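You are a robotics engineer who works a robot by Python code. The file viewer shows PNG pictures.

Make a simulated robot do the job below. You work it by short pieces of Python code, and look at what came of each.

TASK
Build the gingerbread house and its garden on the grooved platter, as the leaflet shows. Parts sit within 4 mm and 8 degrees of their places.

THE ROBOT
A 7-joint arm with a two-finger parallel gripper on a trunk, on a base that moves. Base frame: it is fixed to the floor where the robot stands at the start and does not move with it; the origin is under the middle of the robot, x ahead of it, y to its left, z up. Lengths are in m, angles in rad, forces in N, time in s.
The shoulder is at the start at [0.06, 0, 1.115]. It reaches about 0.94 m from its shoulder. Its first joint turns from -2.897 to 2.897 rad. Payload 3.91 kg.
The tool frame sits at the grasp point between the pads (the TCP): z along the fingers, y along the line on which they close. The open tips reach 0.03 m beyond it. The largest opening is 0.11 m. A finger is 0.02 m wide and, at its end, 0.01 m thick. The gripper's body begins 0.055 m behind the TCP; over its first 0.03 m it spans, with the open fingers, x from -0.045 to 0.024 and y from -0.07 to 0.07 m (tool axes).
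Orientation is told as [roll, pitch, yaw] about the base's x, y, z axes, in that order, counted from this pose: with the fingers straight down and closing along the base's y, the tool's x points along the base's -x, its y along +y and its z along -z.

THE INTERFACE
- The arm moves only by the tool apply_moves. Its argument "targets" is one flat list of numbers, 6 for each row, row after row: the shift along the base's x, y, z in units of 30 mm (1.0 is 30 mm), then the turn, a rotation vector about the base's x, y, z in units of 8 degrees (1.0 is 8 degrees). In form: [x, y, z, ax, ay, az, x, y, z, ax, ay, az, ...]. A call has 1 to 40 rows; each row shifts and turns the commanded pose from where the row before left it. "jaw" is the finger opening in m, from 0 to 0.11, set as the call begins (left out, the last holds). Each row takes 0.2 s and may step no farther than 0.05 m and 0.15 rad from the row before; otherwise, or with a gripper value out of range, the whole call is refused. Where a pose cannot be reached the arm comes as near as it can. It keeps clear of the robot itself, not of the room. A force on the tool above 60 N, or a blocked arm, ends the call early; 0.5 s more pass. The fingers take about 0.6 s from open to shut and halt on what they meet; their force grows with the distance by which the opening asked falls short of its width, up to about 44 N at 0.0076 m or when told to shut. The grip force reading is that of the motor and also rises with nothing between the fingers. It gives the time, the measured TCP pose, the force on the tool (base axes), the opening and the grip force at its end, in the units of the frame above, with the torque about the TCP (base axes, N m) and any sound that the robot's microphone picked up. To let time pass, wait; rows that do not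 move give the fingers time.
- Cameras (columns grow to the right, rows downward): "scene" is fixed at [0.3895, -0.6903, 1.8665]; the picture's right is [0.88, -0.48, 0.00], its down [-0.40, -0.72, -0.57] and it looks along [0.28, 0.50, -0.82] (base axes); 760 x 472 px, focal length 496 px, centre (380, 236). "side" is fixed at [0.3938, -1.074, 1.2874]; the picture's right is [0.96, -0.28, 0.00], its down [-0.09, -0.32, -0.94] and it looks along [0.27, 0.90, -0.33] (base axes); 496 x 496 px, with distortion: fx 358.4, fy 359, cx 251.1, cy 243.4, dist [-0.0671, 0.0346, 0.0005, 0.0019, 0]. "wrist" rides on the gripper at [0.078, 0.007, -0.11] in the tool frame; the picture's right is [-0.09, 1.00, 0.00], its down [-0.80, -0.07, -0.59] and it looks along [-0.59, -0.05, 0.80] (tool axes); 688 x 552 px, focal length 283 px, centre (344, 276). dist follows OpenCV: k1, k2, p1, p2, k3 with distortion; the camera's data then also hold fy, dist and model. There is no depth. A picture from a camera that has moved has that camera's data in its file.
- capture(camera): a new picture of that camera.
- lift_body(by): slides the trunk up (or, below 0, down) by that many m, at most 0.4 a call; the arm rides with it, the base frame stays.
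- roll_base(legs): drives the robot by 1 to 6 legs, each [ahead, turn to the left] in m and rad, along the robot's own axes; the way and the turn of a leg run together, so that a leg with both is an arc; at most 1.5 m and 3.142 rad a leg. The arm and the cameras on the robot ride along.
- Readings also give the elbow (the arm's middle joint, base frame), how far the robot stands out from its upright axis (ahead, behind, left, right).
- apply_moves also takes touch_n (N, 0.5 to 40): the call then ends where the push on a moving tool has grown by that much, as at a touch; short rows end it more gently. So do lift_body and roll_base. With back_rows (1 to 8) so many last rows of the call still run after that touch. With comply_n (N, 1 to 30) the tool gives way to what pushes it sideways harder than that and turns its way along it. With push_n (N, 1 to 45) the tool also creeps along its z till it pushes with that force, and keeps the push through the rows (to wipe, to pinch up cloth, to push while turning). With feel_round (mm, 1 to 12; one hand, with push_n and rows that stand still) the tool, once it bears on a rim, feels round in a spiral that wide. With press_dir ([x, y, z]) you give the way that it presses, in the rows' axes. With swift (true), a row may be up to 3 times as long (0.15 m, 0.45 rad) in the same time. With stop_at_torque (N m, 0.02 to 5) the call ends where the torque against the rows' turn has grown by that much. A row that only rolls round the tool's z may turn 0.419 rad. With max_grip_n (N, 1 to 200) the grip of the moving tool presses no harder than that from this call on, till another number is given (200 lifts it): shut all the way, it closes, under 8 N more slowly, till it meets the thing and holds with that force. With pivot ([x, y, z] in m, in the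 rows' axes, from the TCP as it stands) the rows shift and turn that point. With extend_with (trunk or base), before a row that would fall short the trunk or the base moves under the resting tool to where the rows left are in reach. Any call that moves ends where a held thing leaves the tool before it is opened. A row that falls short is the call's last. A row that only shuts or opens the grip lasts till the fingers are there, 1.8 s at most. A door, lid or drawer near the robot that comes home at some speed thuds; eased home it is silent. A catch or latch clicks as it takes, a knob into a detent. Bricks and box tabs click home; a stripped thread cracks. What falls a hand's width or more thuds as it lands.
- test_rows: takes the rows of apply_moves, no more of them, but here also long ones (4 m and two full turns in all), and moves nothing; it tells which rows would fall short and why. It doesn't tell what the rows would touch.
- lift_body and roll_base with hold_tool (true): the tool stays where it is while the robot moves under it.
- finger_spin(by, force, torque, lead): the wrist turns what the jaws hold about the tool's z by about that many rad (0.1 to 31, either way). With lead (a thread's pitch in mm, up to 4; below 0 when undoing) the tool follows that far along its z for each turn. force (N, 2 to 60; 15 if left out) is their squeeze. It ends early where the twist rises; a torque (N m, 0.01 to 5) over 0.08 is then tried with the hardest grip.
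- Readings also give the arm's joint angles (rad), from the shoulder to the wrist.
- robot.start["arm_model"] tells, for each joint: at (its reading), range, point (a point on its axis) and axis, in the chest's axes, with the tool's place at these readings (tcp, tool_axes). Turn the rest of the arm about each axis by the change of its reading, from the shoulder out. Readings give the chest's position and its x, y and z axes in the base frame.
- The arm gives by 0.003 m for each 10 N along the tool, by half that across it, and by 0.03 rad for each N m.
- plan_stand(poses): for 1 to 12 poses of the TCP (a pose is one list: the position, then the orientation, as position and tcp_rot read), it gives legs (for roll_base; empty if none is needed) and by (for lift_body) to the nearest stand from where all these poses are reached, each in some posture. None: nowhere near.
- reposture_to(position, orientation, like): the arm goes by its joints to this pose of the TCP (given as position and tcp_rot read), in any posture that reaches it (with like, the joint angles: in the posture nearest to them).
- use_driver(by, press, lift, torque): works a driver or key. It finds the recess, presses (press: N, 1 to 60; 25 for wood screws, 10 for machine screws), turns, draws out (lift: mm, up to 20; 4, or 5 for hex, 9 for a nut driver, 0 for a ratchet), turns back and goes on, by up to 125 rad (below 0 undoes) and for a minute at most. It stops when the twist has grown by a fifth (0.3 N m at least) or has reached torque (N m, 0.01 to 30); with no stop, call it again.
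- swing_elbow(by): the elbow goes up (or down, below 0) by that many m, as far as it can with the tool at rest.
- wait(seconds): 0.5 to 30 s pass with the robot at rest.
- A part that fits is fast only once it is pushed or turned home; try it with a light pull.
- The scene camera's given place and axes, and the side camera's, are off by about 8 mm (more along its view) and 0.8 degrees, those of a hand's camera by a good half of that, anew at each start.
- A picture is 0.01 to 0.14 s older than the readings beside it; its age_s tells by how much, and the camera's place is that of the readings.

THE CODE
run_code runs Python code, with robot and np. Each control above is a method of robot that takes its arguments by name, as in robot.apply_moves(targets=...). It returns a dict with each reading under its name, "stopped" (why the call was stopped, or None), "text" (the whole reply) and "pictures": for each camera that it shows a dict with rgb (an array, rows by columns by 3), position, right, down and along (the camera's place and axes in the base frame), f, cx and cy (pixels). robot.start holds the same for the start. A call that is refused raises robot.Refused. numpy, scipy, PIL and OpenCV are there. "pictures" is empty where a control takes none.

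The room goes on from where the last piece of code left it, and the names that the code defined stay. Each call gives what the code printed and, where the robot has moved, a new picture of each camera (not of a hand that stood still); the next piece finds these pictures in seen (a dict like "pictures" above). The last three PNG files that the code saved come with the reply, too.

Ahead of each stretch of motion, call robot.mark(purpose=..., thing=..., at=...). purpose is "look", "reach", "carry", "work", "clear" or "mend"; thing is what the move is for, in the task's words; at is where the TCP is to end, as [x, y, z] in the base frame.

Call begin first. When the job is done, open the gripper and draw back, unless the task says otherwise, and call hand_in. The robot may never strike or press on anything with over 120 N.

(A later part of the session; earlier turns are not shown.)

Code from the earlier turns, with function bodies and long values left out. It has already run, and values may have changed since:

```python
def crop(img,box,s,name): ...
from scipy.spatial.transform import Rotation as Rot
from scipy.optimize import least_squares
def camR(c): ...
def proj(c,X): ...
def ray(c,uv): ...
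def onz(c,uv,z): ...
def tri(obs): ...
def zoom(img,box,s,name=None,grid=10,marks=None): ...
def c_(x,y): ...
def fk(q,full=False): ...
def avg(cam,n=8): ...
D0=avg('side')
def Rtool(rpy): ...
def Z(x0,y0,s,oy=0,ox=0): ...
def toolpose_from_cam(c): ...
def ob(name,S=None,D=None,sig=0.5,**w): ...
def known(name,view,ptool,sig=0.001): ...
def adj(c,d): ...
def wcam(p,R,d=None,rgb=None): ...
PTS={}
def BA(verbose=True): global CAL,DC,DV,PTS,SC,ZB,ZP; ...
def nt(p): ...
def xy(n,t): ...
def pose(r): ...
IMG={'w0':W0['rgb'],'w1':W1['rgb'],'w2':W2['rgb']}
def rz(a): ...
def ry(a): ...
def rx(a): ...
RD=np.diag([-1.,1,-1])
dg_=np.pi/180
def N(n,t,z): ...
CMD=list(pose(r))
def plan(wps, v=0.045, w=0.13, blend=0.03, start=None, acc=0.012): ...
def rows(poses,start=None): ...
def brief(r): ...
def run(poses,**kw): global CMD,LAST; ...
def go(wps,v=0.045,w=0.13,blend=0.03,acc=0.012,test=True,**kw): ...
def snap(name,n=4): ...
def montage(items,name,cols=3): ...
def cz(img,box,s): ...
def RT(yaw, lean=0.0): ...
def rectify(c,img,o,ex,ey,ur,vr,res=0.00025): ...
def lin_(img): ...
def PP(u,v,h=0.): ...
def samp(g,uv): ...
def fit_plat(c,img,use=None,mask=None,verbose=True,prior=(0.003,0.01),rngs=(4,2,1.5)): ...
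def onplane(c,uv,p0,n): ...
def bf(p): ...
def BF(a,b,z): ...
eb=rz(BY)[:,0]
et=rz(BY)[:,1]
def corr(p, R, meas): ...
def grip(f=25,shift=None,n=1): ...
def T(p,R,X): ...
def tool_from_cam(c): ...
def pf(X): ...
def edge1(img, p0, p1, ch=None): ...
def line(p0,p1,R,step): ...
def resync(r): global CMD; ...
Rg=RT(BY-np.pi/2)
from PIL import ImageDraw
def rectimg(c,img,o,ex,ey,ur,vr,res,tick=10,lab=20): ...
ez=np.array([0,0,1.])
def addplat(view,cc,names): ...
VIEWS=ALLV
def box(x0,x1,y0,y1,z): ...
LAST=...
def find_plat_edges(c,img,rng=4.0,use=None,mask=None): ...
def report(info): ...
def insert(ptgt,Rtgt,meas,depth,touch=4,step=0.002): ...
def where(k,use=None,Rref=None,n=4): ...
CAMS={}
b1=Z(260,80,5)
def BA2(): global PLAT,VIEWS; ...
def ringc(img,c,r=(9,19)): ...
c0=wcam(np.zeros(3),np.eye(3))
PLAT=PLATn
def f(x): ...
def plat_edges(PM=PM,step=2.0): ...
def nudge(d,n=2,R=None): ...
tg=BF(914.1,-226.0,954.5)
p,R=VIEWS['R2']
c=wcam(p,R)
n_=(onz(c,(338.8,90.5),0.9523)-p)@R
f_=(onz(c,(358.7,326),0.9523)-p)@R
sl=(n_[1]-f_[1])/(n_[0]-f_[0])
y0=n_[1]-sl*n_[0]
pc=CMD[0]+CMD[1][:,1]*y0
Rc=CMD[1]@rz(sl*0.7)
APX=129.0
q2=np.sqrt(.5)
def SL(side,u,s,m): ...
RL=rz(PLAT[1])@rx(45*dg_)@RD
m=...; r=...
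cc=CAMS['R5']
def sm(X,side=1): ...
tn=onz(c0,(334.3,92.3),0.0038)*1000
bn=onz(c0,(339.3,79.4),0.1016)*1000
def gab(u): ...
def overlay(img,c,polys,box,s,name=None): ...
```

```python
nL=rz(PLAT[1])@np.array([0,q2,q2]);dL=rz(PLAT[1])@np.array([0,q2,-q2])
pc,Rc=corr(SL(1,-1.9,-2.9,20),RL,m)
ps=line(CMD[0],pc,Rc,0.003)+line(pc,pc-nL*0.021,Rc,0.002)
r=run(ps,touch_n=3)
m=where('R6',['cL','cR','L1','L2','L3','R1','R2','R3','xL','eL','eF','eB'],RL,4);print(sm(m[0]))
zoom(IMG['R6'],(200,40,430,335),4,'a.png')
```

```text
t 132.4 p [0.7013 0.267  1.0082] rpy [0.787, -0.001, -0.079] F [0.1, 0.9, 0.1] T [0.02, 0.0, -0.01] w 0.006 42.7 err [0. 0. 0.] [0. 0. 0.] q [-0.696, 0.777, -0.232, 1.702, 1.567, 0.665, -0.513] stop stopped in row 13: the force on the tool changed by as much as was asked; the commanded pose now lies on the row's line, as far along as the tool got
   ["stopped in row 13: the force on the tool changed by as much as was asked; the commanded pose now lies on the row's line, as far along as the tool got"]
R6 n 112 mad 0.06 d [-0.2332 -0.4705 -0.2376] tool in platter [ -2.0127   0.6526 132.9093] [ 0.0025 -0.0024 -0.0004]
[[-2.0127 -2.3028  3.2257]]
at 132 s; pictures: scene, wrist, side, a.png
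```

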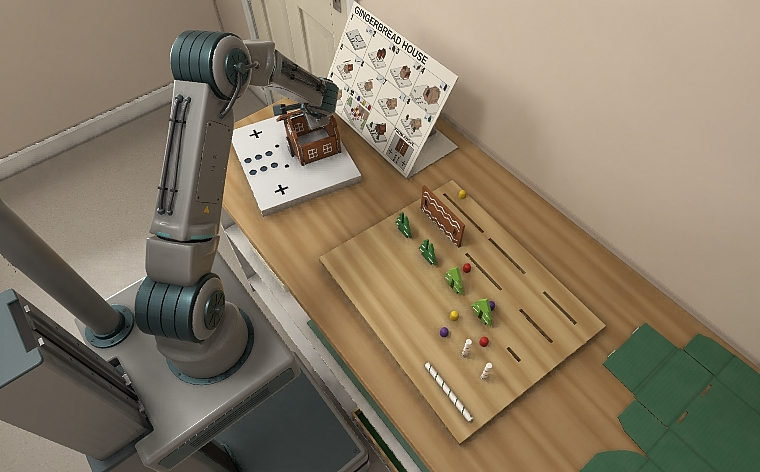

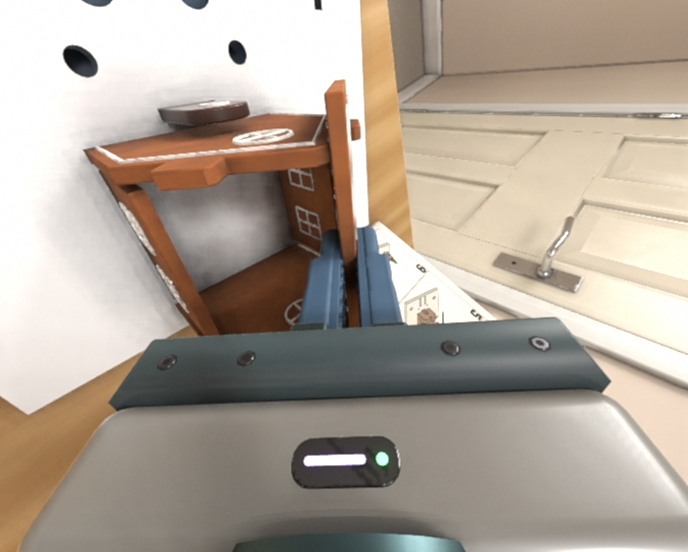

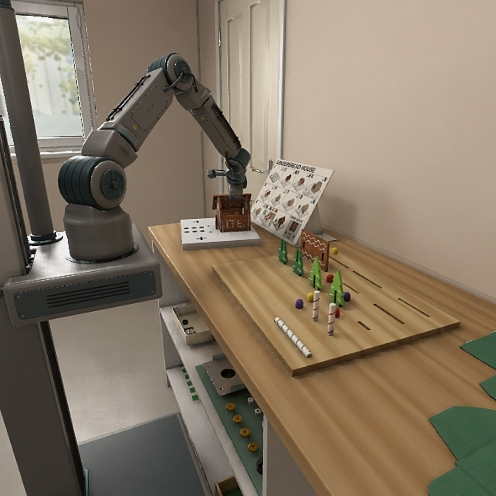

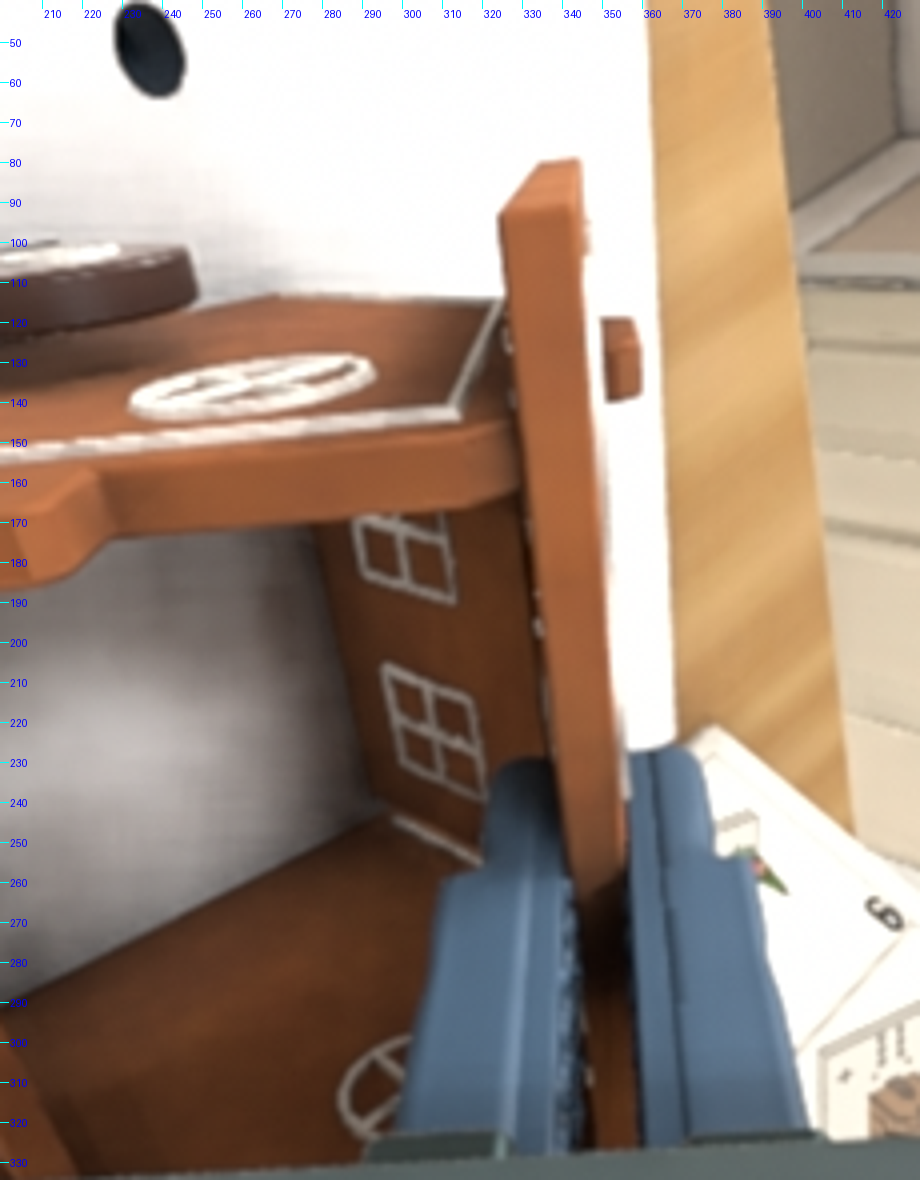

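```python
from scipy.spatial import cKDTree
def boxpts(lo,hi,st=5.):
    ax=[np.linspace(l,h,max(2,int(np.ceil((h-l)/st))+1)) for l,h in zip(lo,hi)]
    G=np.stack(np.meshgrid(*ax,indexing='ij'),-1).reshape(-1,3)
    m_=np.zeros(len(G),bool)
    for k in range(3): m_|=(G[:,k]==ax[k][0])|(G[:,k]==ax[k][-1])
    return G[m_]
def inP(X): return PLAT[0]+np.array(X)/1000@rz(PLAT[1]).T
def inB(X): return np.array(X)/1000@np.array([eb,et,[0,0,1]])
def hand(w):
    h=w/2
    parts=[boxpts((-10,s*h if s>0 else -h-10,10),(10,h+10 if s>0 else -h,30),4) for s in(1,-1)]
    parts+=[boxpts((-11,s*h if s>0 else -h-16,-55),(11,h+16 if s>0 else -h,10),4) for s in(1,-1)]
    yy=max(53,h+16)
    parts+=[boxpts((-30,-yy,-100),(26,yy,-55),6),boxpts((-57,-25,-105),(-30,25,-62),6),boxpts((62,-15,-130),(98,28,-92),6),boxpts((25,-8,-135),(70,20,-115),6),boxpts((-45,-45,-260),(45,45,-100),10)]
    return np.concatenate(parts)
OB={}
g=boxpts((-58.5,-60,0),(58.5,60,129),4);g=g[abs(g[:,1])+g[:,2]<=129.5]
OB['house']=inP(np.r_[g,[[u,s*(x+m_)*q2,APX+(m_-x)*q2] for u in(-58,-52,52,58) for s in(1,-1) for x in np.arange(4,85,3) for m_ in ([0,6,12.5] if 38<x<61 else [0])]])
OB['door']=inP(boxpts((-71,-17,0),(-65,17,56),4));OB['platter']=inP(boxpts((-205,-160,-1),(75,160,0),5))
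def roofpts(side): return np.array([SL(side,u,s,m_) for u,s,m_ in boxpts((-75,2.5,0),(75,100.5,6.5),4)])
OB['roofL']=roofpts(1)
OB['board']=inB(boxpts((540,-630,863),(965,-125,865),6))
TREE={'d1':-186,'d2':-276,'l1':-366,'l2':-456}
c=wcam(*VIEWS['R2'])
montage([rectimg(wcam(*VIEWS['R1']),IMG['R1'],BF(758.8,0,0),-et,ez,(140,330),(855,965),0.2),rectimg(wcam(*VIEWS['H2']),IMG['H2'],BF(758.8,0,0),-et,ez,(320,510),(855,965),0.2),rectimg(wcam(*DV['D1']),IMG['D1'],BF(752.7,0,0),-et,ez,(320,510),(855,965),0.2),rectimg(DC,D0['rgb'],BF(752.7,0,0),-et,ez,(140,520),(855,965),0.4)],'a.png',2)
```

```text
at 132 s; pictures: a.png
```

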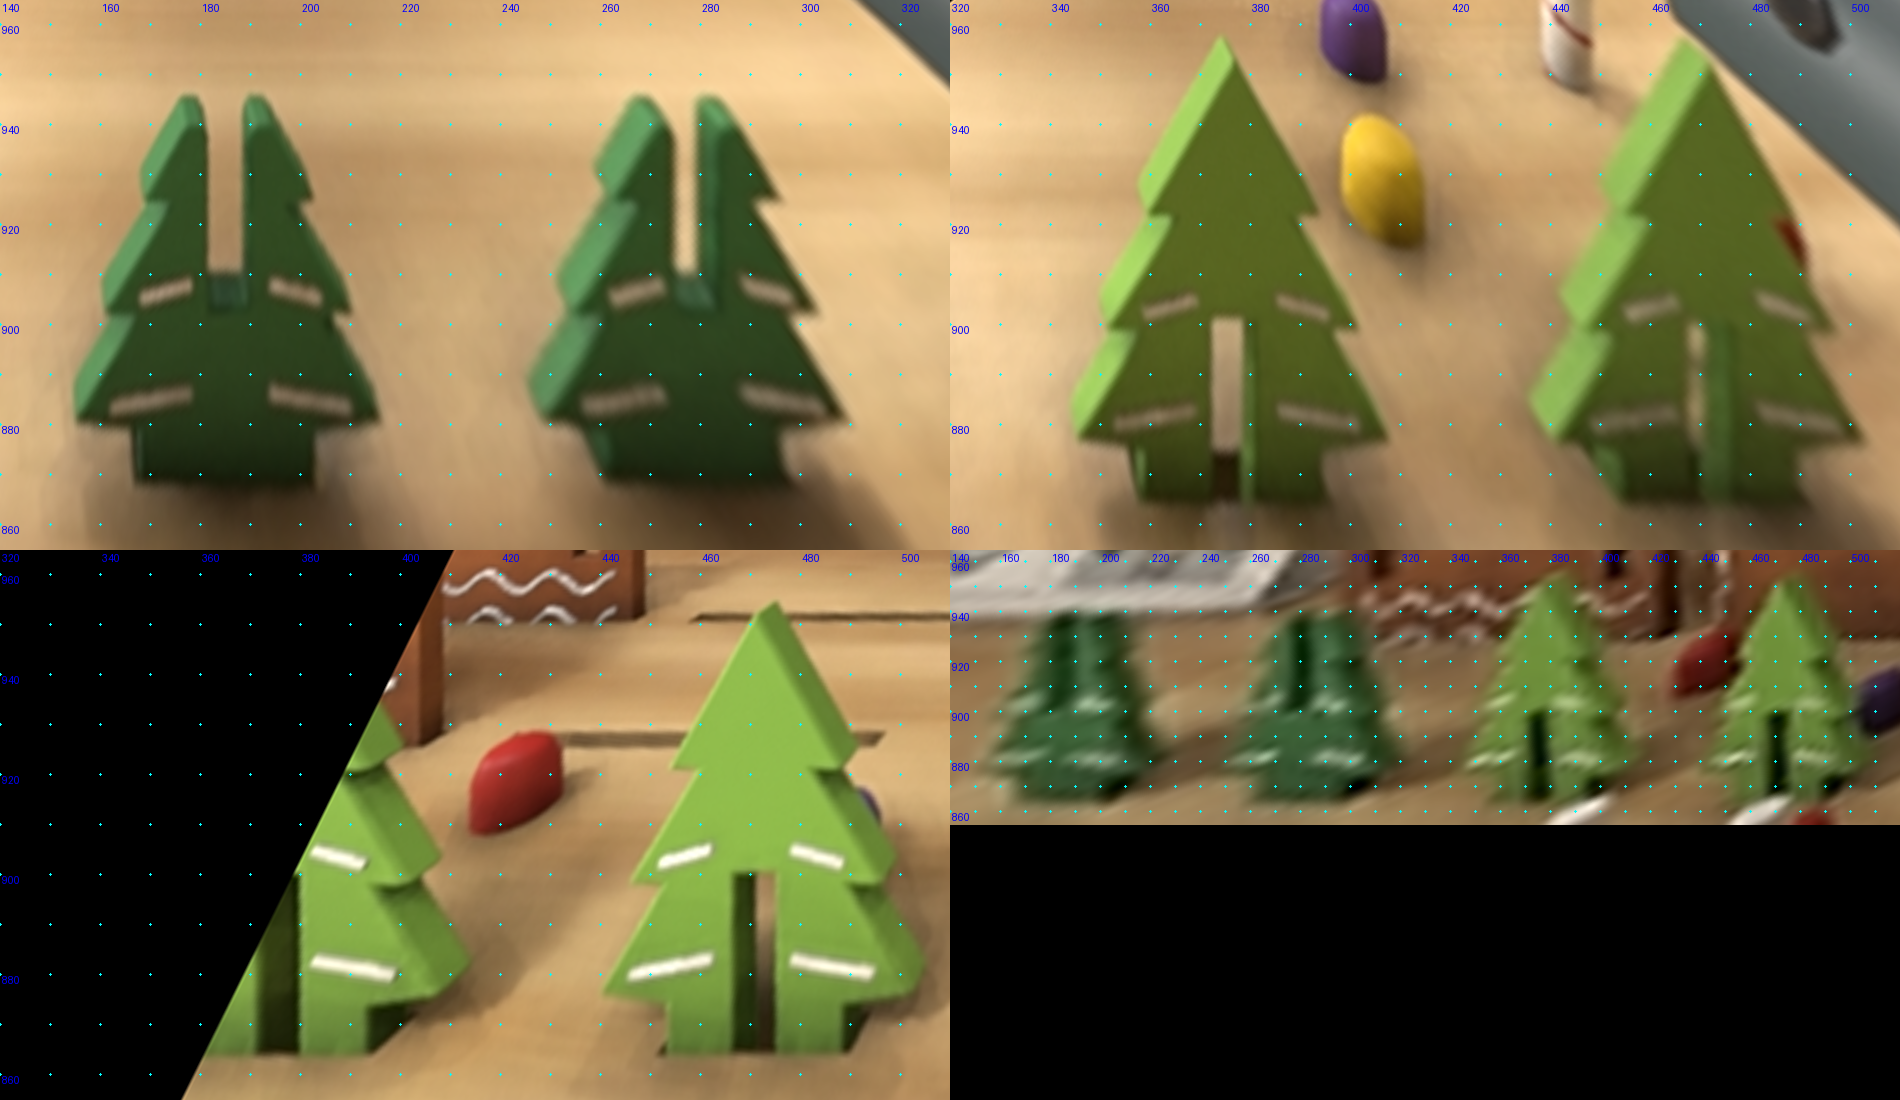

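```python
TREE={'d1':-185.5,'d2':-279.5,'l1':-376.5,'l2':-470.7}
def treepts(top):
    g=boxpts((-3,-31,0),(3,31,top),3);hw=np.where(g[:,2]<11,17.5,np.minimum(31,(90-g[:,2])*0.55));return g[abs(g[:,1])<=hw]
for k,t_ in TREE.items(): OB[k]=inB(treepts(73 if k[0]=='d' else 88)+[755.7,t_,864.8])
GUM={'red2':(811.6,-359.1),'purple2':(789.6,-464.8),'red1':(720.5,-519.6),'yellow1':(707.9,-436.2),'purple1':(665.3,-453.0),'yellow2':(946.8,-184.7)}
for k,(a_,t_) in GUM.items(): OB[k]=inB(boxpts((a_-9,t_-9,865),(a_+9,t_+9,885),4))
for k,t_ in (('cane1',-515.6),('cane2',-575.6)): OB[k]=inB(boxpts((665,t_-5.5,865),(676,t_+5.5,935),4))
tl,tr=PTS['leaf_tl'],PTS['leaf_tr'];br=N(0.862,-0.10,0.85);blf=br+(tl-tr)
OB['leaflet']=np.array([br+a_*(tr-br)+b_*(tl-tr) for a_ in np.linspace(0,1,50) for b_ in np.linspace(0,1,70)])
OB['roofF']=inB(boxpts((837,-301.3,865),(843,-151.3,952.3),4))
def check(poses,w,held=None,skip=(),start=None,thr=0.02):
    H=hand(w) if held is None else np.r_[hand(w),held]
    st=start if start is not None else CMD;dense=[];prev=st
    for p_,R_ in poses:
        for u in (0.33,0.66,1): dense.append((prev[0]+u*(p_-prev[0]),Rot.from_rotvec(Rot.from_matrix(R_@prev[1].T).as_rotvec()*u).as_matrix()@prev[1]))
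        prev=(p_,R_)
    out={}
    for k,O in OB.items():
        if k in skip: continue
        tr_=cKDTree(O);best=(9,0)
        for i,(p_,R_) in enumerate(dense):
            if tr_.query(p_)[0]>0.3: continue
            d,_=tr_.query(T(p_,R_,H),distance_upper_bound=thr);j=np.argmin(d)
            if d[j]<best[0]: best=(d[j],i//3,H[j])
        if best[0]<thr: out[k]=(round(best[0]*1000,1),'row %d/%d'%(best[1]+1,len(poses)),best[2].round())
    print('clearances <%dmm:'%(thr*1000),out)
TT=25*dg_
def frame(z,x): return np.c_[x,np.cross(z,x),z]
Rk=frame(et*np.cos(TT)-ez*np.sin(TT),et*np.sin(TT)+ez*np.cos(TT))
# leading (camera-side) tip corner 12.5 mm in from the panel end, 36 mm below its top edge
lead=BF(840,-301.3+12.5,952.3-36);pk=lead-Rk@np.array([0.010,0,0.030])
pu=rz(PLAT[1])[:,0];dR=rz(PLAT[1])@np.array([0,-q2,-q2]);nR=rz(PLAT[1])@np.array([0,-q2,q2])
RR=frame(pu*np.cos(TT)+dR*np.sin(TT),pu*np.sin(TT)-dR*np.cos(TT))
pR=SL(-1,-75+12.5,0.9+36,3.2)-RR@np.array([0.010,0,0.030])
print(bf(pk),pf(pR),Rk[:,1],RR[:,1]@nR)
pk0=pk-Rk[:,2]*0.03
W1=[(CMD[0]-CMD[1][:,2]*0.06,CMD[1]),(BF(760,-130,1090),Rot.from_rotvec(Rot.from_matrix(Rk@CMD[1].T).as_rotvec()*0.45).as_matrix()@CMD[1]),(pk0+[-0.01,-0.03,0.10],Rk),(pk0,Rk)]
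P1_=plan(W1,blend=[0.025,0.08,0.04]);print(len(P1_));check(P1_,26)
PAN=(inB(boxpts((837,-301.3,854.5),(843,-151.3,952.3),5))-pk)@Rk*1000
Rmid=Rot.from_rotvec(Rot.from_matrix(RR@Rk.T).as_rotvec()*0.55).as_matrix()@Rk
W2=[(pk+[0,0,0.125],Rk),(BF(720,-120,1070),Rmid),(pR+nR*0.10,RR),(pR+nR*0.021,RR)]
P2_=plan(W2,start=(pk,Rk),v=0.04,blend=[0.025,0.08,0.04],acc=0.008);print(len(P2_));check(P2_,6,PAN,start=(pk,Rk),skip=['roofF','board'])
check([(pR,RR)],18,start=(pR+nR*0.02,RR))
allw=W1+[(pk,Rk)]+W2+[(pR,RR)]
print(robot.test_rows(targets=rows(allw))['text'])
```

```text
[ 840.     -320.2154  919.9155] [[-93.9154 -25.7985 107.727 ]] [0.9951 0.0988 0.    ] 1.0000000000000002
21
clearances <20mm: {'house': (np.float64(9.4), 'row 1/21', array([-10., -13.,  10.])), 'roofL': (np.float64(9.4), 'row 1/21', array([-10., -13.,  30.])), 'roofF': (np.float64(17.8), 'row 21/21', array([ 10., -13.,  30.]))}
25
clearances <20mm: {'house': (np.float64(5.5), 'row 25/25', array([ 10., -13.,  30.]))}
clearances <20mm: {'house': (np.float64(4.0), 'row 1/1', array([ 10., -19.,  30.]))}
every row is in reach
at 132 s; pictures: scene, wrist, side
```

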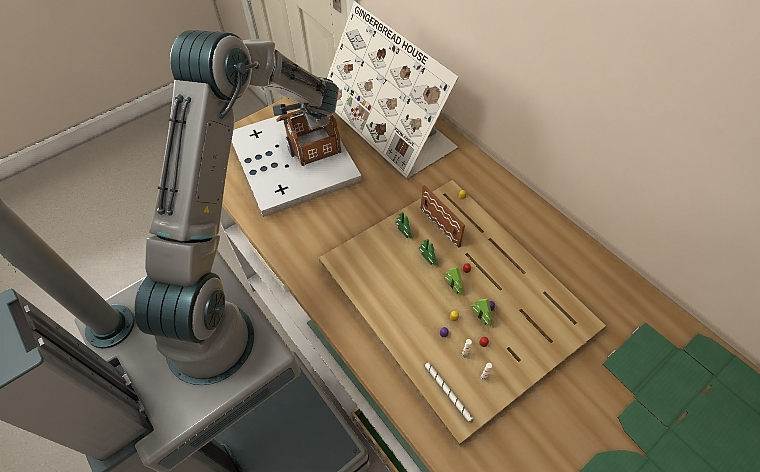

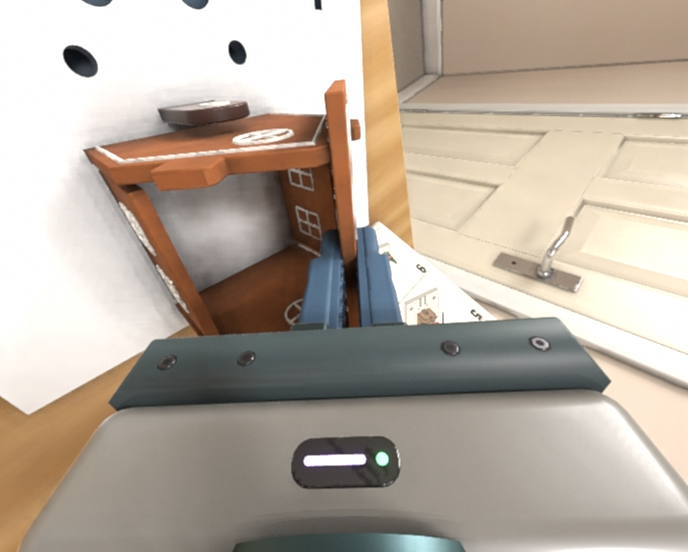

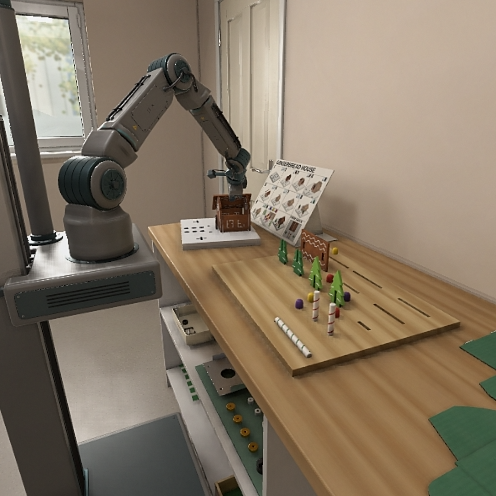

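```python
robot.mark(purpose="clear",thing="first roof panel",at=list(W1[0][0]))
r=run([(CMD[0],CMD[1])]*2,jaw=0.024)
robot.mark(purpose="reach",thing="second roof panel",at=list(pk))
r=go(W1,blend=[0.025,0.08,0.04],acc=0.01)
print(LAST['elbow'])
snap('Q1',6);zoom(IMG['Q1'],(260,100,460,335),5,'a.png')
```

```text
t 133.2 p [0.7033 0.2665 1.0086] rpy [0.785, -0.002, -0.08] F [0.0, -0.2, -0.2] T [-0.03, 0.0, 0.01] w 0.0243 0.0 err [ 2.  -0.5  0.4] [-0.0021 -0.0008 -0.001 ] q [-0.695, 0.78, -0.232, 1.698, 1.566, 0.667, -0.513] stop None
   ['mean force: [-0.18, 0.31, 0.26]']
t 137.8 p [ 0.8728 -0.2631  0.9339] rpy [-0.008, 1.132, -1.481] F [-0.2, 0.2, 0.6] T [0.0, 0.02, -0.01] w 0.0243 0.0 err [ 2.5762 -0.4206  1.306 ] [-0.0028  0.0031 -0.002 ] q [0.361, 1.302, -0.314, 1.028, 1.211, 1.721, 0.658] stop None
[0.6347, -0.306, 1.2193]
at 138 s; pictures: scene, wrist, side, a.png
```

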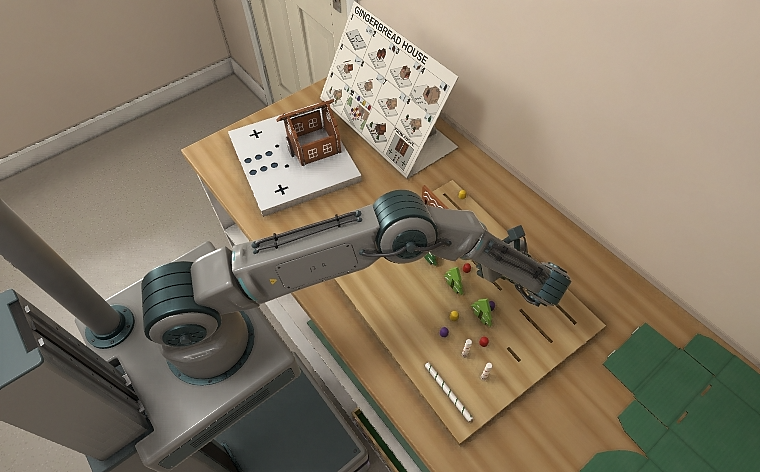

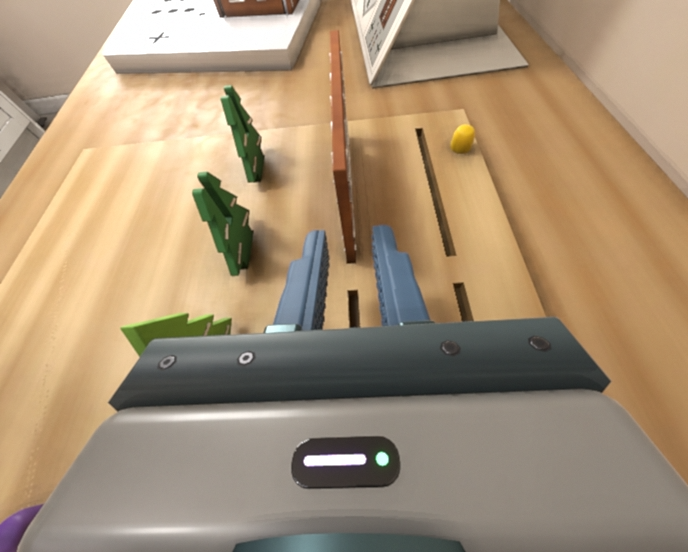

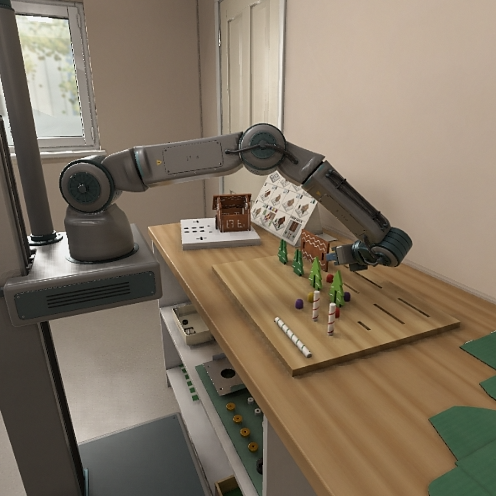

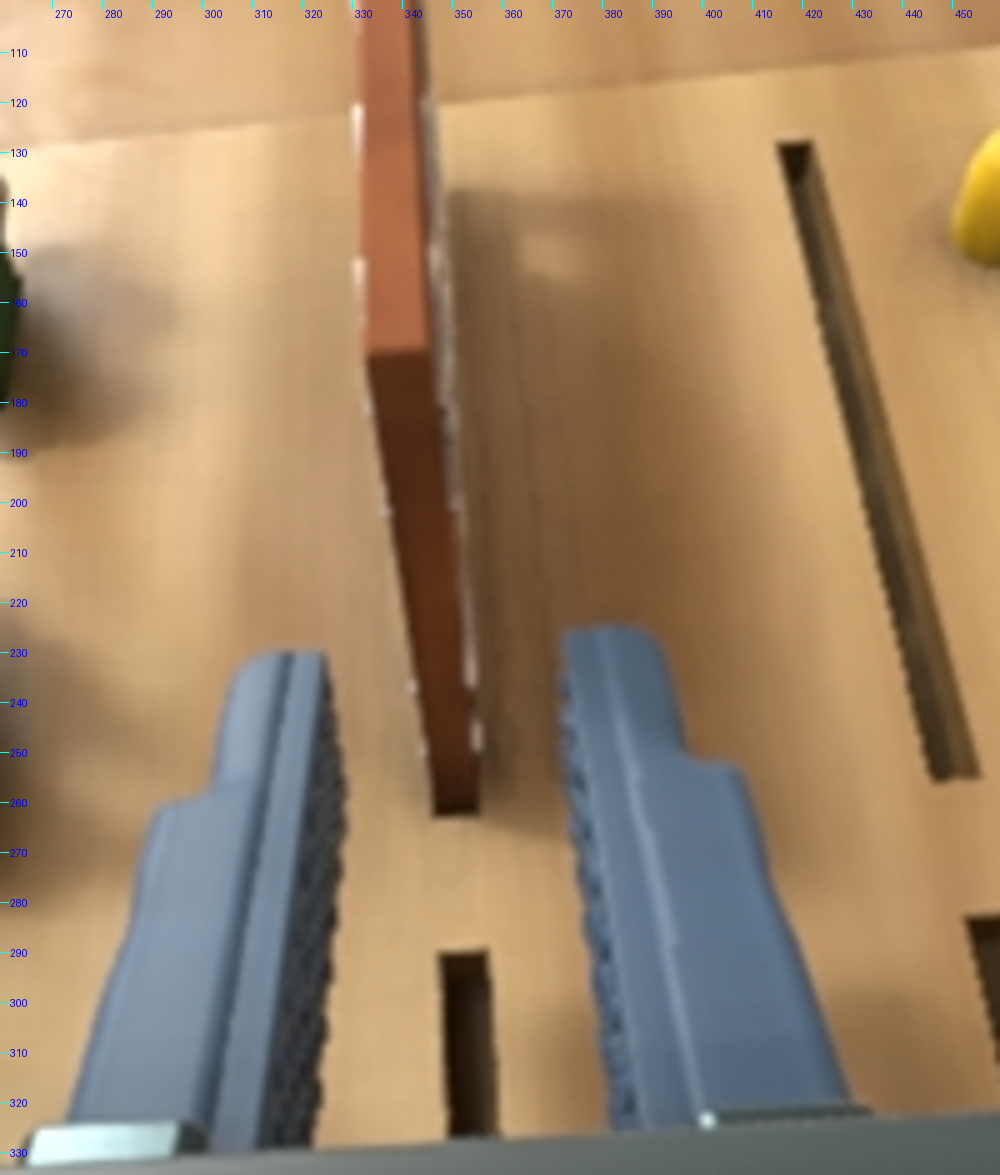

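```python
I=IMG['Q1'];p,R=VIEWS['Q1'];c=wcam(p,R)
e1=edge1(I,(339,165),(339,175));e2=edge1(I,(334.7,26),(334.7,37));e3=edge1(I,(350.7,258),(350.7,267));print(e1,e2,e3)
zoom(I,(315,15,355,55),12,'a.png',grid=5)
print(bf(onz(c,(339,e1[1]),0.9523)),bf(onz(c,e2,0.9523)),bf(onz(c,e3,ZB)),bf(p))
print(bf(onz(c,b1(795,142+100),ZB)))
q1=Z(260,100,5);print(bf(onz(c,q1(795,142),ZB)),bf(onz(c,q1(956,779),ZB)),bf(onz(c,q1(463,952),ZB)))
```

```text
[339.     169.6051] [334.7     29.7817] [350.7    262.9045]
[ 840.1377 -297.1323  952.3   ] [ 840.318  -145.3654  952.3   ] [ 840.0875 -299.8114  864.7716] [ 842.522  -348.0779  933.9   ]
[ 915.4637 -146.5865  864.7716]
[ 915.4637 -146.5865  864.7716] [ 915.9069 -299.4608  864.7716] [ 840.1352 -322.9092  864.7716]
at 138 s; pictures: a.png
```

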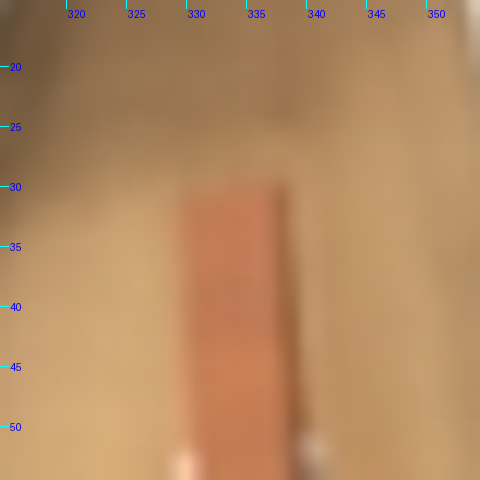

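```python
lead=BF(840.2,-298.3+12.3,953.3-36);pk=lead-Rk@np.array([0.010,0,0.030])
pc,Rc=corr(pk,Rk,(p,R))
r=go([(pc,Rc)],v=0.012,acc=0.006)
snap('Q2',5);zoom(IMG['Q2'],(280,0,430,335),4,'a.png')
I=IMG['Q2'];p,R=VIEWS['Q2'];c=wcam(p,R)
print(proj(c,[BF(840.2,-298.3,953.3),BF(840.2,-148.3,953.3),BF(840.2,-299.8,864.8)]),bf(p))
```

```text
t 139.2 p [ 0.8668 -0.234   0.9185] rpy [0.002, 1.14, -1.471] F [0.7, 0.0, 0.0] T [-0.03, -0.02, -0.01] w 0.0243 0.1 err [ 1.9174 -1.6034 -1.1095] [ 0.0028  0.0029 -0.003 ] q [0.323, 1.288, -0.291, 1.112, 1.225, 1.662, 0.614] stop None
[[344.7637 189.4534]
 [337.748   23.7476]
 [355.5044 289.093 ]] [ 839.4275 -318.5273  918.5   ]
at 139 s; pictures: scene, wrist, side, a.png
```

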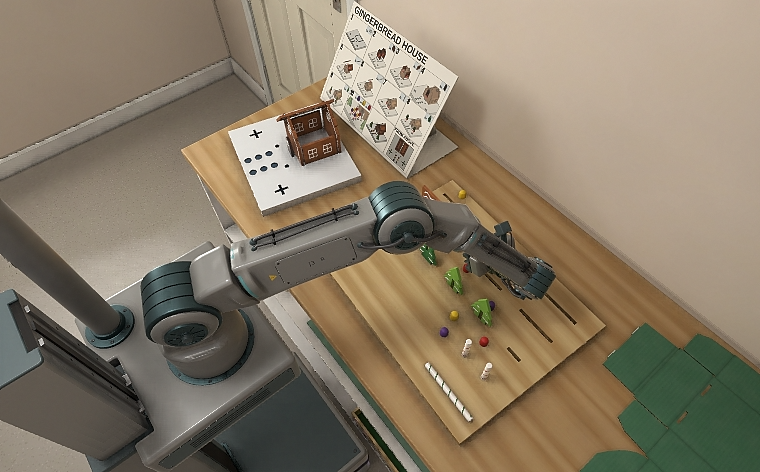

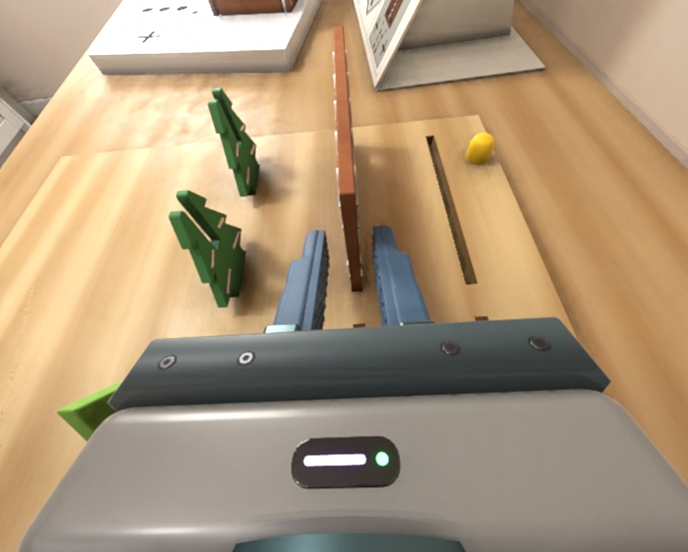

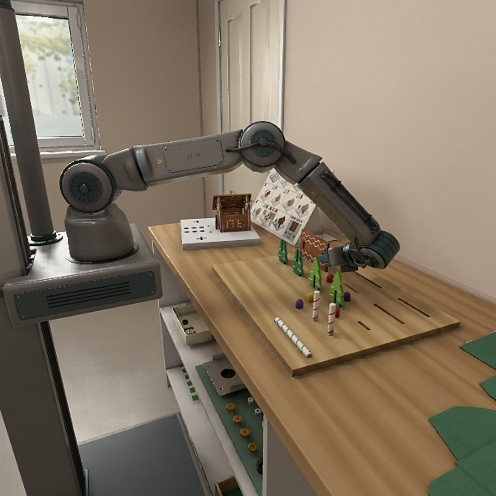

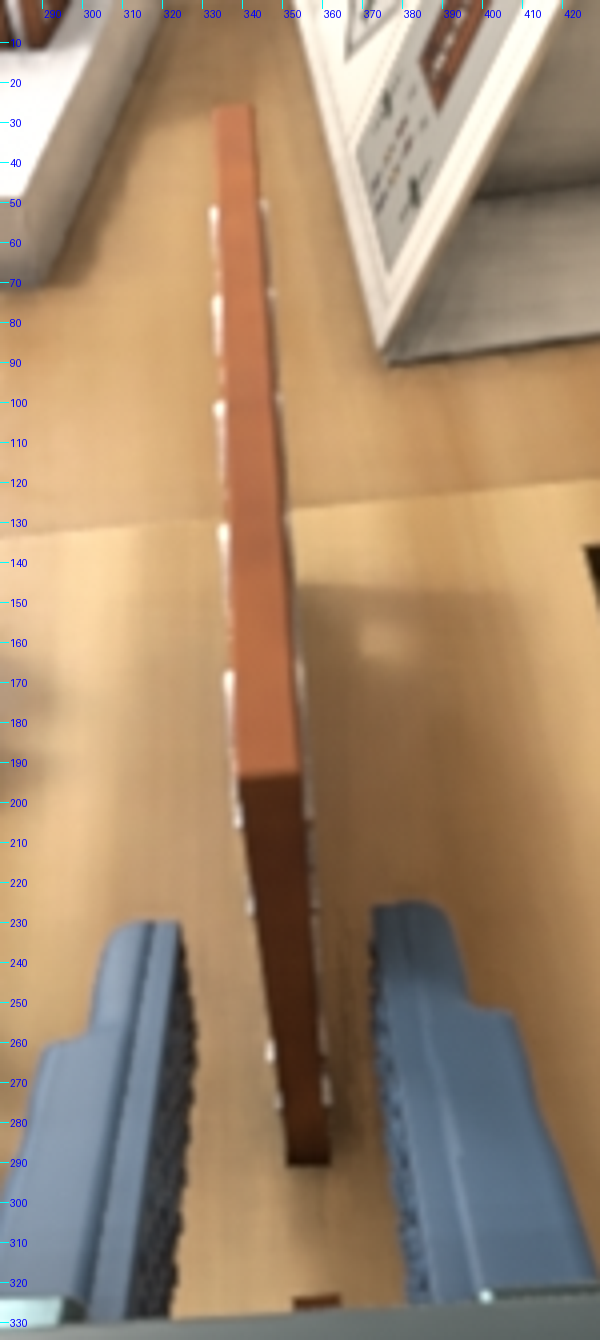

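```python
def pnp(view,X,UV,sig=0.4,prior=(0.002,0.004),base=None):
    p,R=VIEWS[view] if base is None else base
    def g(d): return p+d[:3],Rot.from_rotvec(d[3:]).as_matrix()@R
    f=lambda d:np.r_[((proj(wcam(*g(d)),X)-UV)/sig).ravel(),d[:3]/prior[0],d[3:]/prior[1]]
    s=least_squares(f,np.zeros(6),x_scale=1e-3);print('pnp d',s.x[:3]*1000,s.x[3:],'res',s.fun[:-6]*sig);return g(s.x)
e1=edge1(I,(346.7,188),(346.7,198));e2=edge1(I,(338,21),(338,31));e3=edge1(I,(356.5,286),(356.5,295))
XP=[BF(840.2,-298.3,953.3),BF(840.2,-148.3,953.3),BF(840.2,-299.8,864.8)]
mq=pnp('Q2',XP,np.array([e1,e2,e3]))
print('lead corner',bf(mq[0]+mq[1]@[0.01,0,0.03]),Rot.from_matrix(mq[1]@Rk.T).as_rotvec())
```

```text
pnp d [-0.7979  1.2582  0.8381] [-0.0017 -0.0006 -0.003 ] res [-0.1156 -0.0637  0.1394  0.031   0.0295  0.0338]
lead corner [ 838.8892 -285.7678  915.842 ] [ 0.0039 -0.0009 -0.004 ]
at 139 s; pictures: none, as the robot has not moved
```

```python
pc=CMD[0]+eb*0.0012;Rc=Rot.from_rotvec([0,0,0.003]).as_matrix()@CMD[1]
r=run([(pc,Rc)]*5,jaw=0.0,max_grip_n=200)
snap('Q3',4)
if 0.002<r['width']<0.009:
    robot.mark(purpose="carry",thing="second roof panel",at=list(pR))
    r=go([(CMD[0]+[0,0,0.035],CMD[1])],v=0.012,acc=0.005)
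    snap('Q4',4)
    montage([zoom(IMG[k],(300,0,400,335),4) for k in('Q3','Q4')],'a.png',2)
```

```text
t 140.2 p [ 0.8678 -0.2345  0.9182] rpy [0.004, 1.14, -1.465] F [0.4, 0.6, -0.2] T [-0.02, -0.06, -0.14] w 0.0063 43.5 err [ 1.7232 -2.222  -1.4095] [ 0.0029  0.002  -0.0018] q [0.323, 1.292, -0.291, 1.101, 1.222, 1.667, 0.618] stop None
   ['mean force: [0.38, 0.03, -0.11]']
t 141.9 p [ 0.867  -0.2319  0.9534] rpy [0.002, 1.137, -1.464] F [-0.1, 0.7, -1.7] T [-0.05, -0.03, -0.03] w 0.0063 44.1 err [ 0.9232  0.378  -1.2095] [-0.0002  0.0026  0.001 ] q [0.304, 1.23, -0.321, 1.14, 1.229, 1.695, 0.635] stop None
at 142 s; pictures: scene, wrist, side, a.png
```

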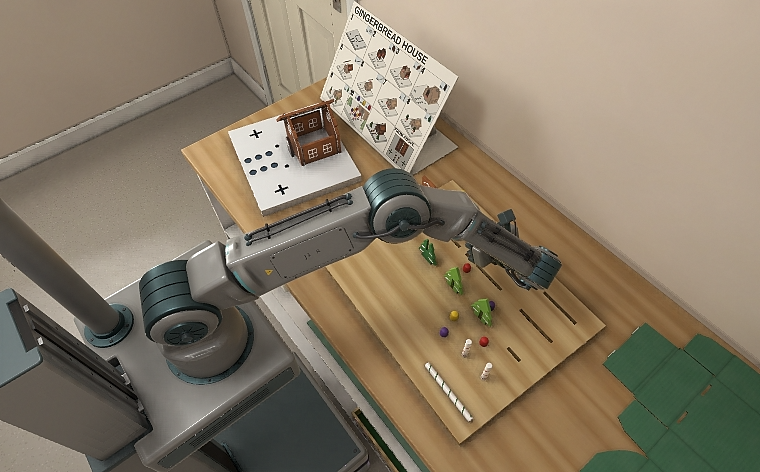

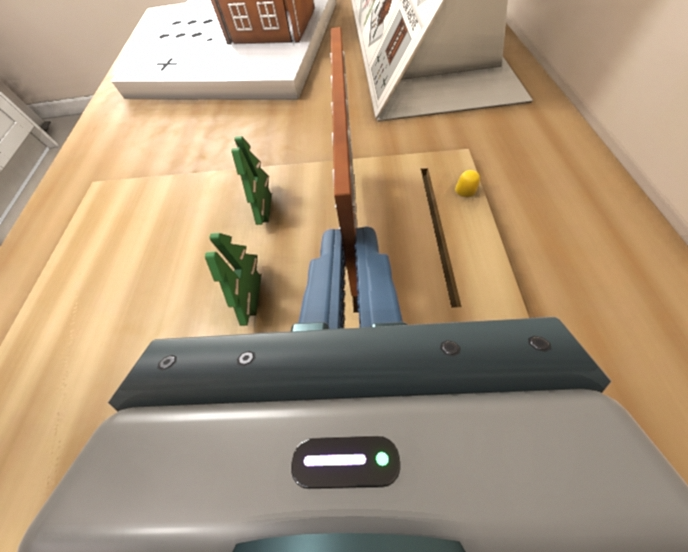

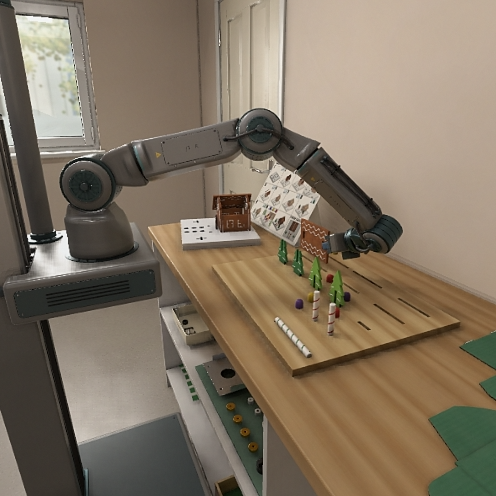

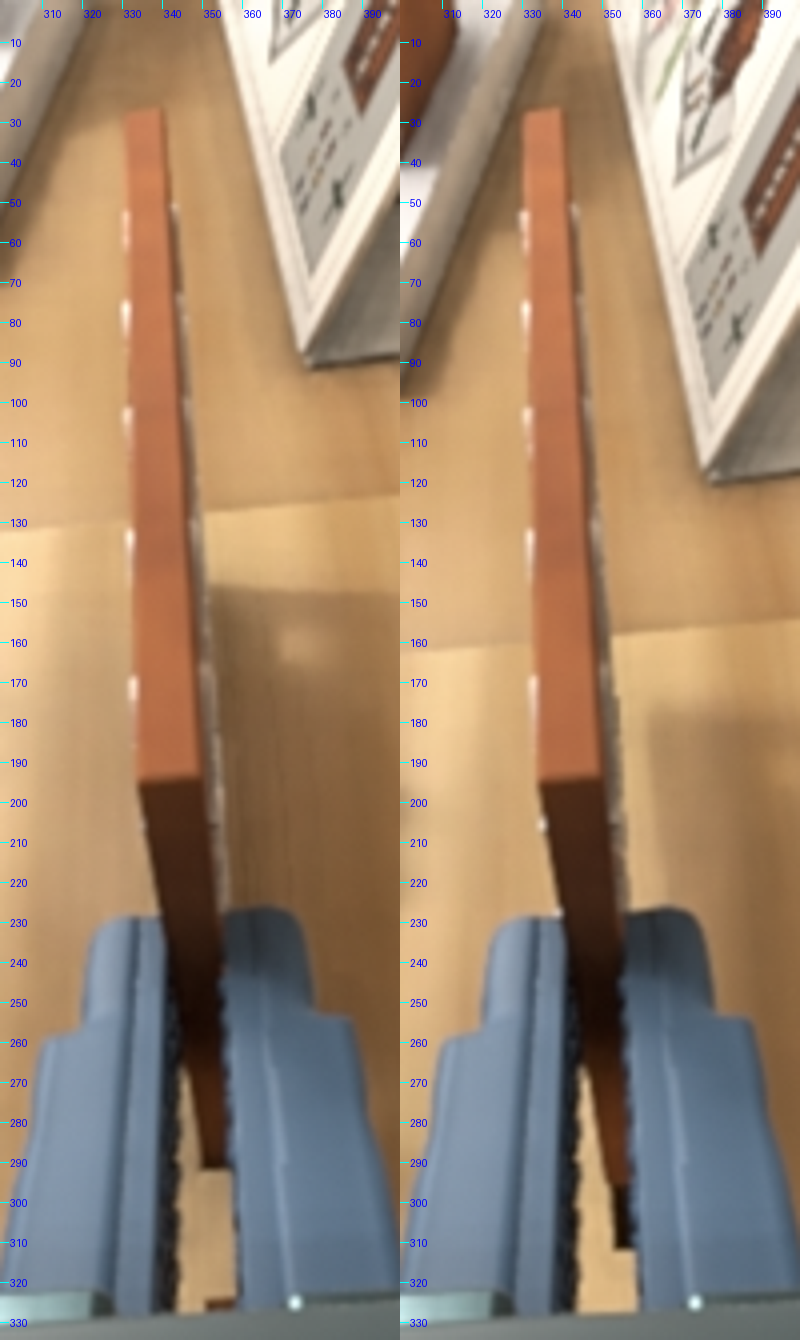

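```python
# panel frame: x along its length from the gripped end, y normal, z from the top edge down
def panel_in_tool(img,guess=((341.8,193.7),(335,26.7),(354.8,295.7))):
    UV=np.array([edge1(img,(g[0],g[1]-4),(g[0],g[1]+4)) for g in guess])
    X=np.array([[0,0,0],[0.150,0,0],[0,0,0.0978]])
    R0=np.c_[Rk.T@et,Rk.T@eb*-1,Rk.T@-ez];R0[:,1]=np.cross(R0[:,2],R0[:,0]);p0=np.array([0.01,0,0.03])-R0@[0.0123,0,0.038]
    g=lambda d:(p0+d[:3],Rot.from_rotvec(d[3:]).as_matrix()@R0)
    f=lambda d:np.r_[((proj(c0,g(d)[0]+X@g(d)[1].T)-UV)/0.3).ravel(),d[:3]/0.001,d[3:]/0.01]
    s=least_squares(f,np.zeros(6),x_scale=1e-3);print(UV.ravel(),'d',s.x[:3]*1000,s.x[3:],'res',s.fun[:6]*.3);return g(s.x)
pP,RP=panel_in_tool(IMG['Q4'])
def roofR_pose(m_,u=-0.3,s=0.9):
    Rw_=np.c_[pu,np.cross(dR,pu),dR];R=Rw_@RP.T;return SL(-1,-75+u,s,m_)-R@pP,R
pH,RH=roofR_pose(24)
W2=[(CMD[0]+[0,0,0.09],CMD[1]),(BF(720,-120,1070),Rmid),(pH+nR*0.08-pu*0.002,RH),(pH-pu*0.002,RH)]
ps=plan(W2,v=0.035,w=0.1,blend=[0.025,0.08,0.04],acc=0.007);check(ps,6,PAN,skip=['roofF','board'])
del OB['roofF']
r=go(W2,v=0.035,w=0.1,blend=[0.025,0.08,0.04],acc=0.007)
m=where('Q5',['cR','R1','R2','R3','L2','L3','cL','xR','eR','eB'],RH,6);print(pf(pH))
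zoom(IMG['Q5'],(200,0,460,335),4,'a.png')
```

```text
[341.8    194.3749 335.      27.1005 354.8    295.8501] d [-0.6562 -0.5334 -0.1324] [ 0.0038 -0.0063 -0.0043] res [ 0.0146 -0.0085  0.0184 -0.0186 -0.0151 -0.0058]
clearances <20mm: {'house': (np.float64(6.5), 'row 29/29', array([ 10., -13.,  30.]))}
t 148.7 p [0.6047 0.2326 0.9958] rpy [1.176, 0.705, -2.227] F [0.4, -0.3, -1.4] T [0.03, 0.04, 0.01] w 0.0063 44.4 err [ 0.3471  1.0115 -0.9985] [ 0.0034 -0.0005  0.0024] q [-1.674, 1.173, -0.803, 1.634, 2.459, -0.904, 1.443] stop None
Q5 n 51 mad 0.07 d [-0.4857 -0.6931  0.0222] tool in platter [-95.9215 -41.354  120.4368] [0.0047 0.0003 0.0041]
[[-93.8076 -41.8771 121.5726]]
at 149 s; pictures: scene, wrist, side, a.png
```

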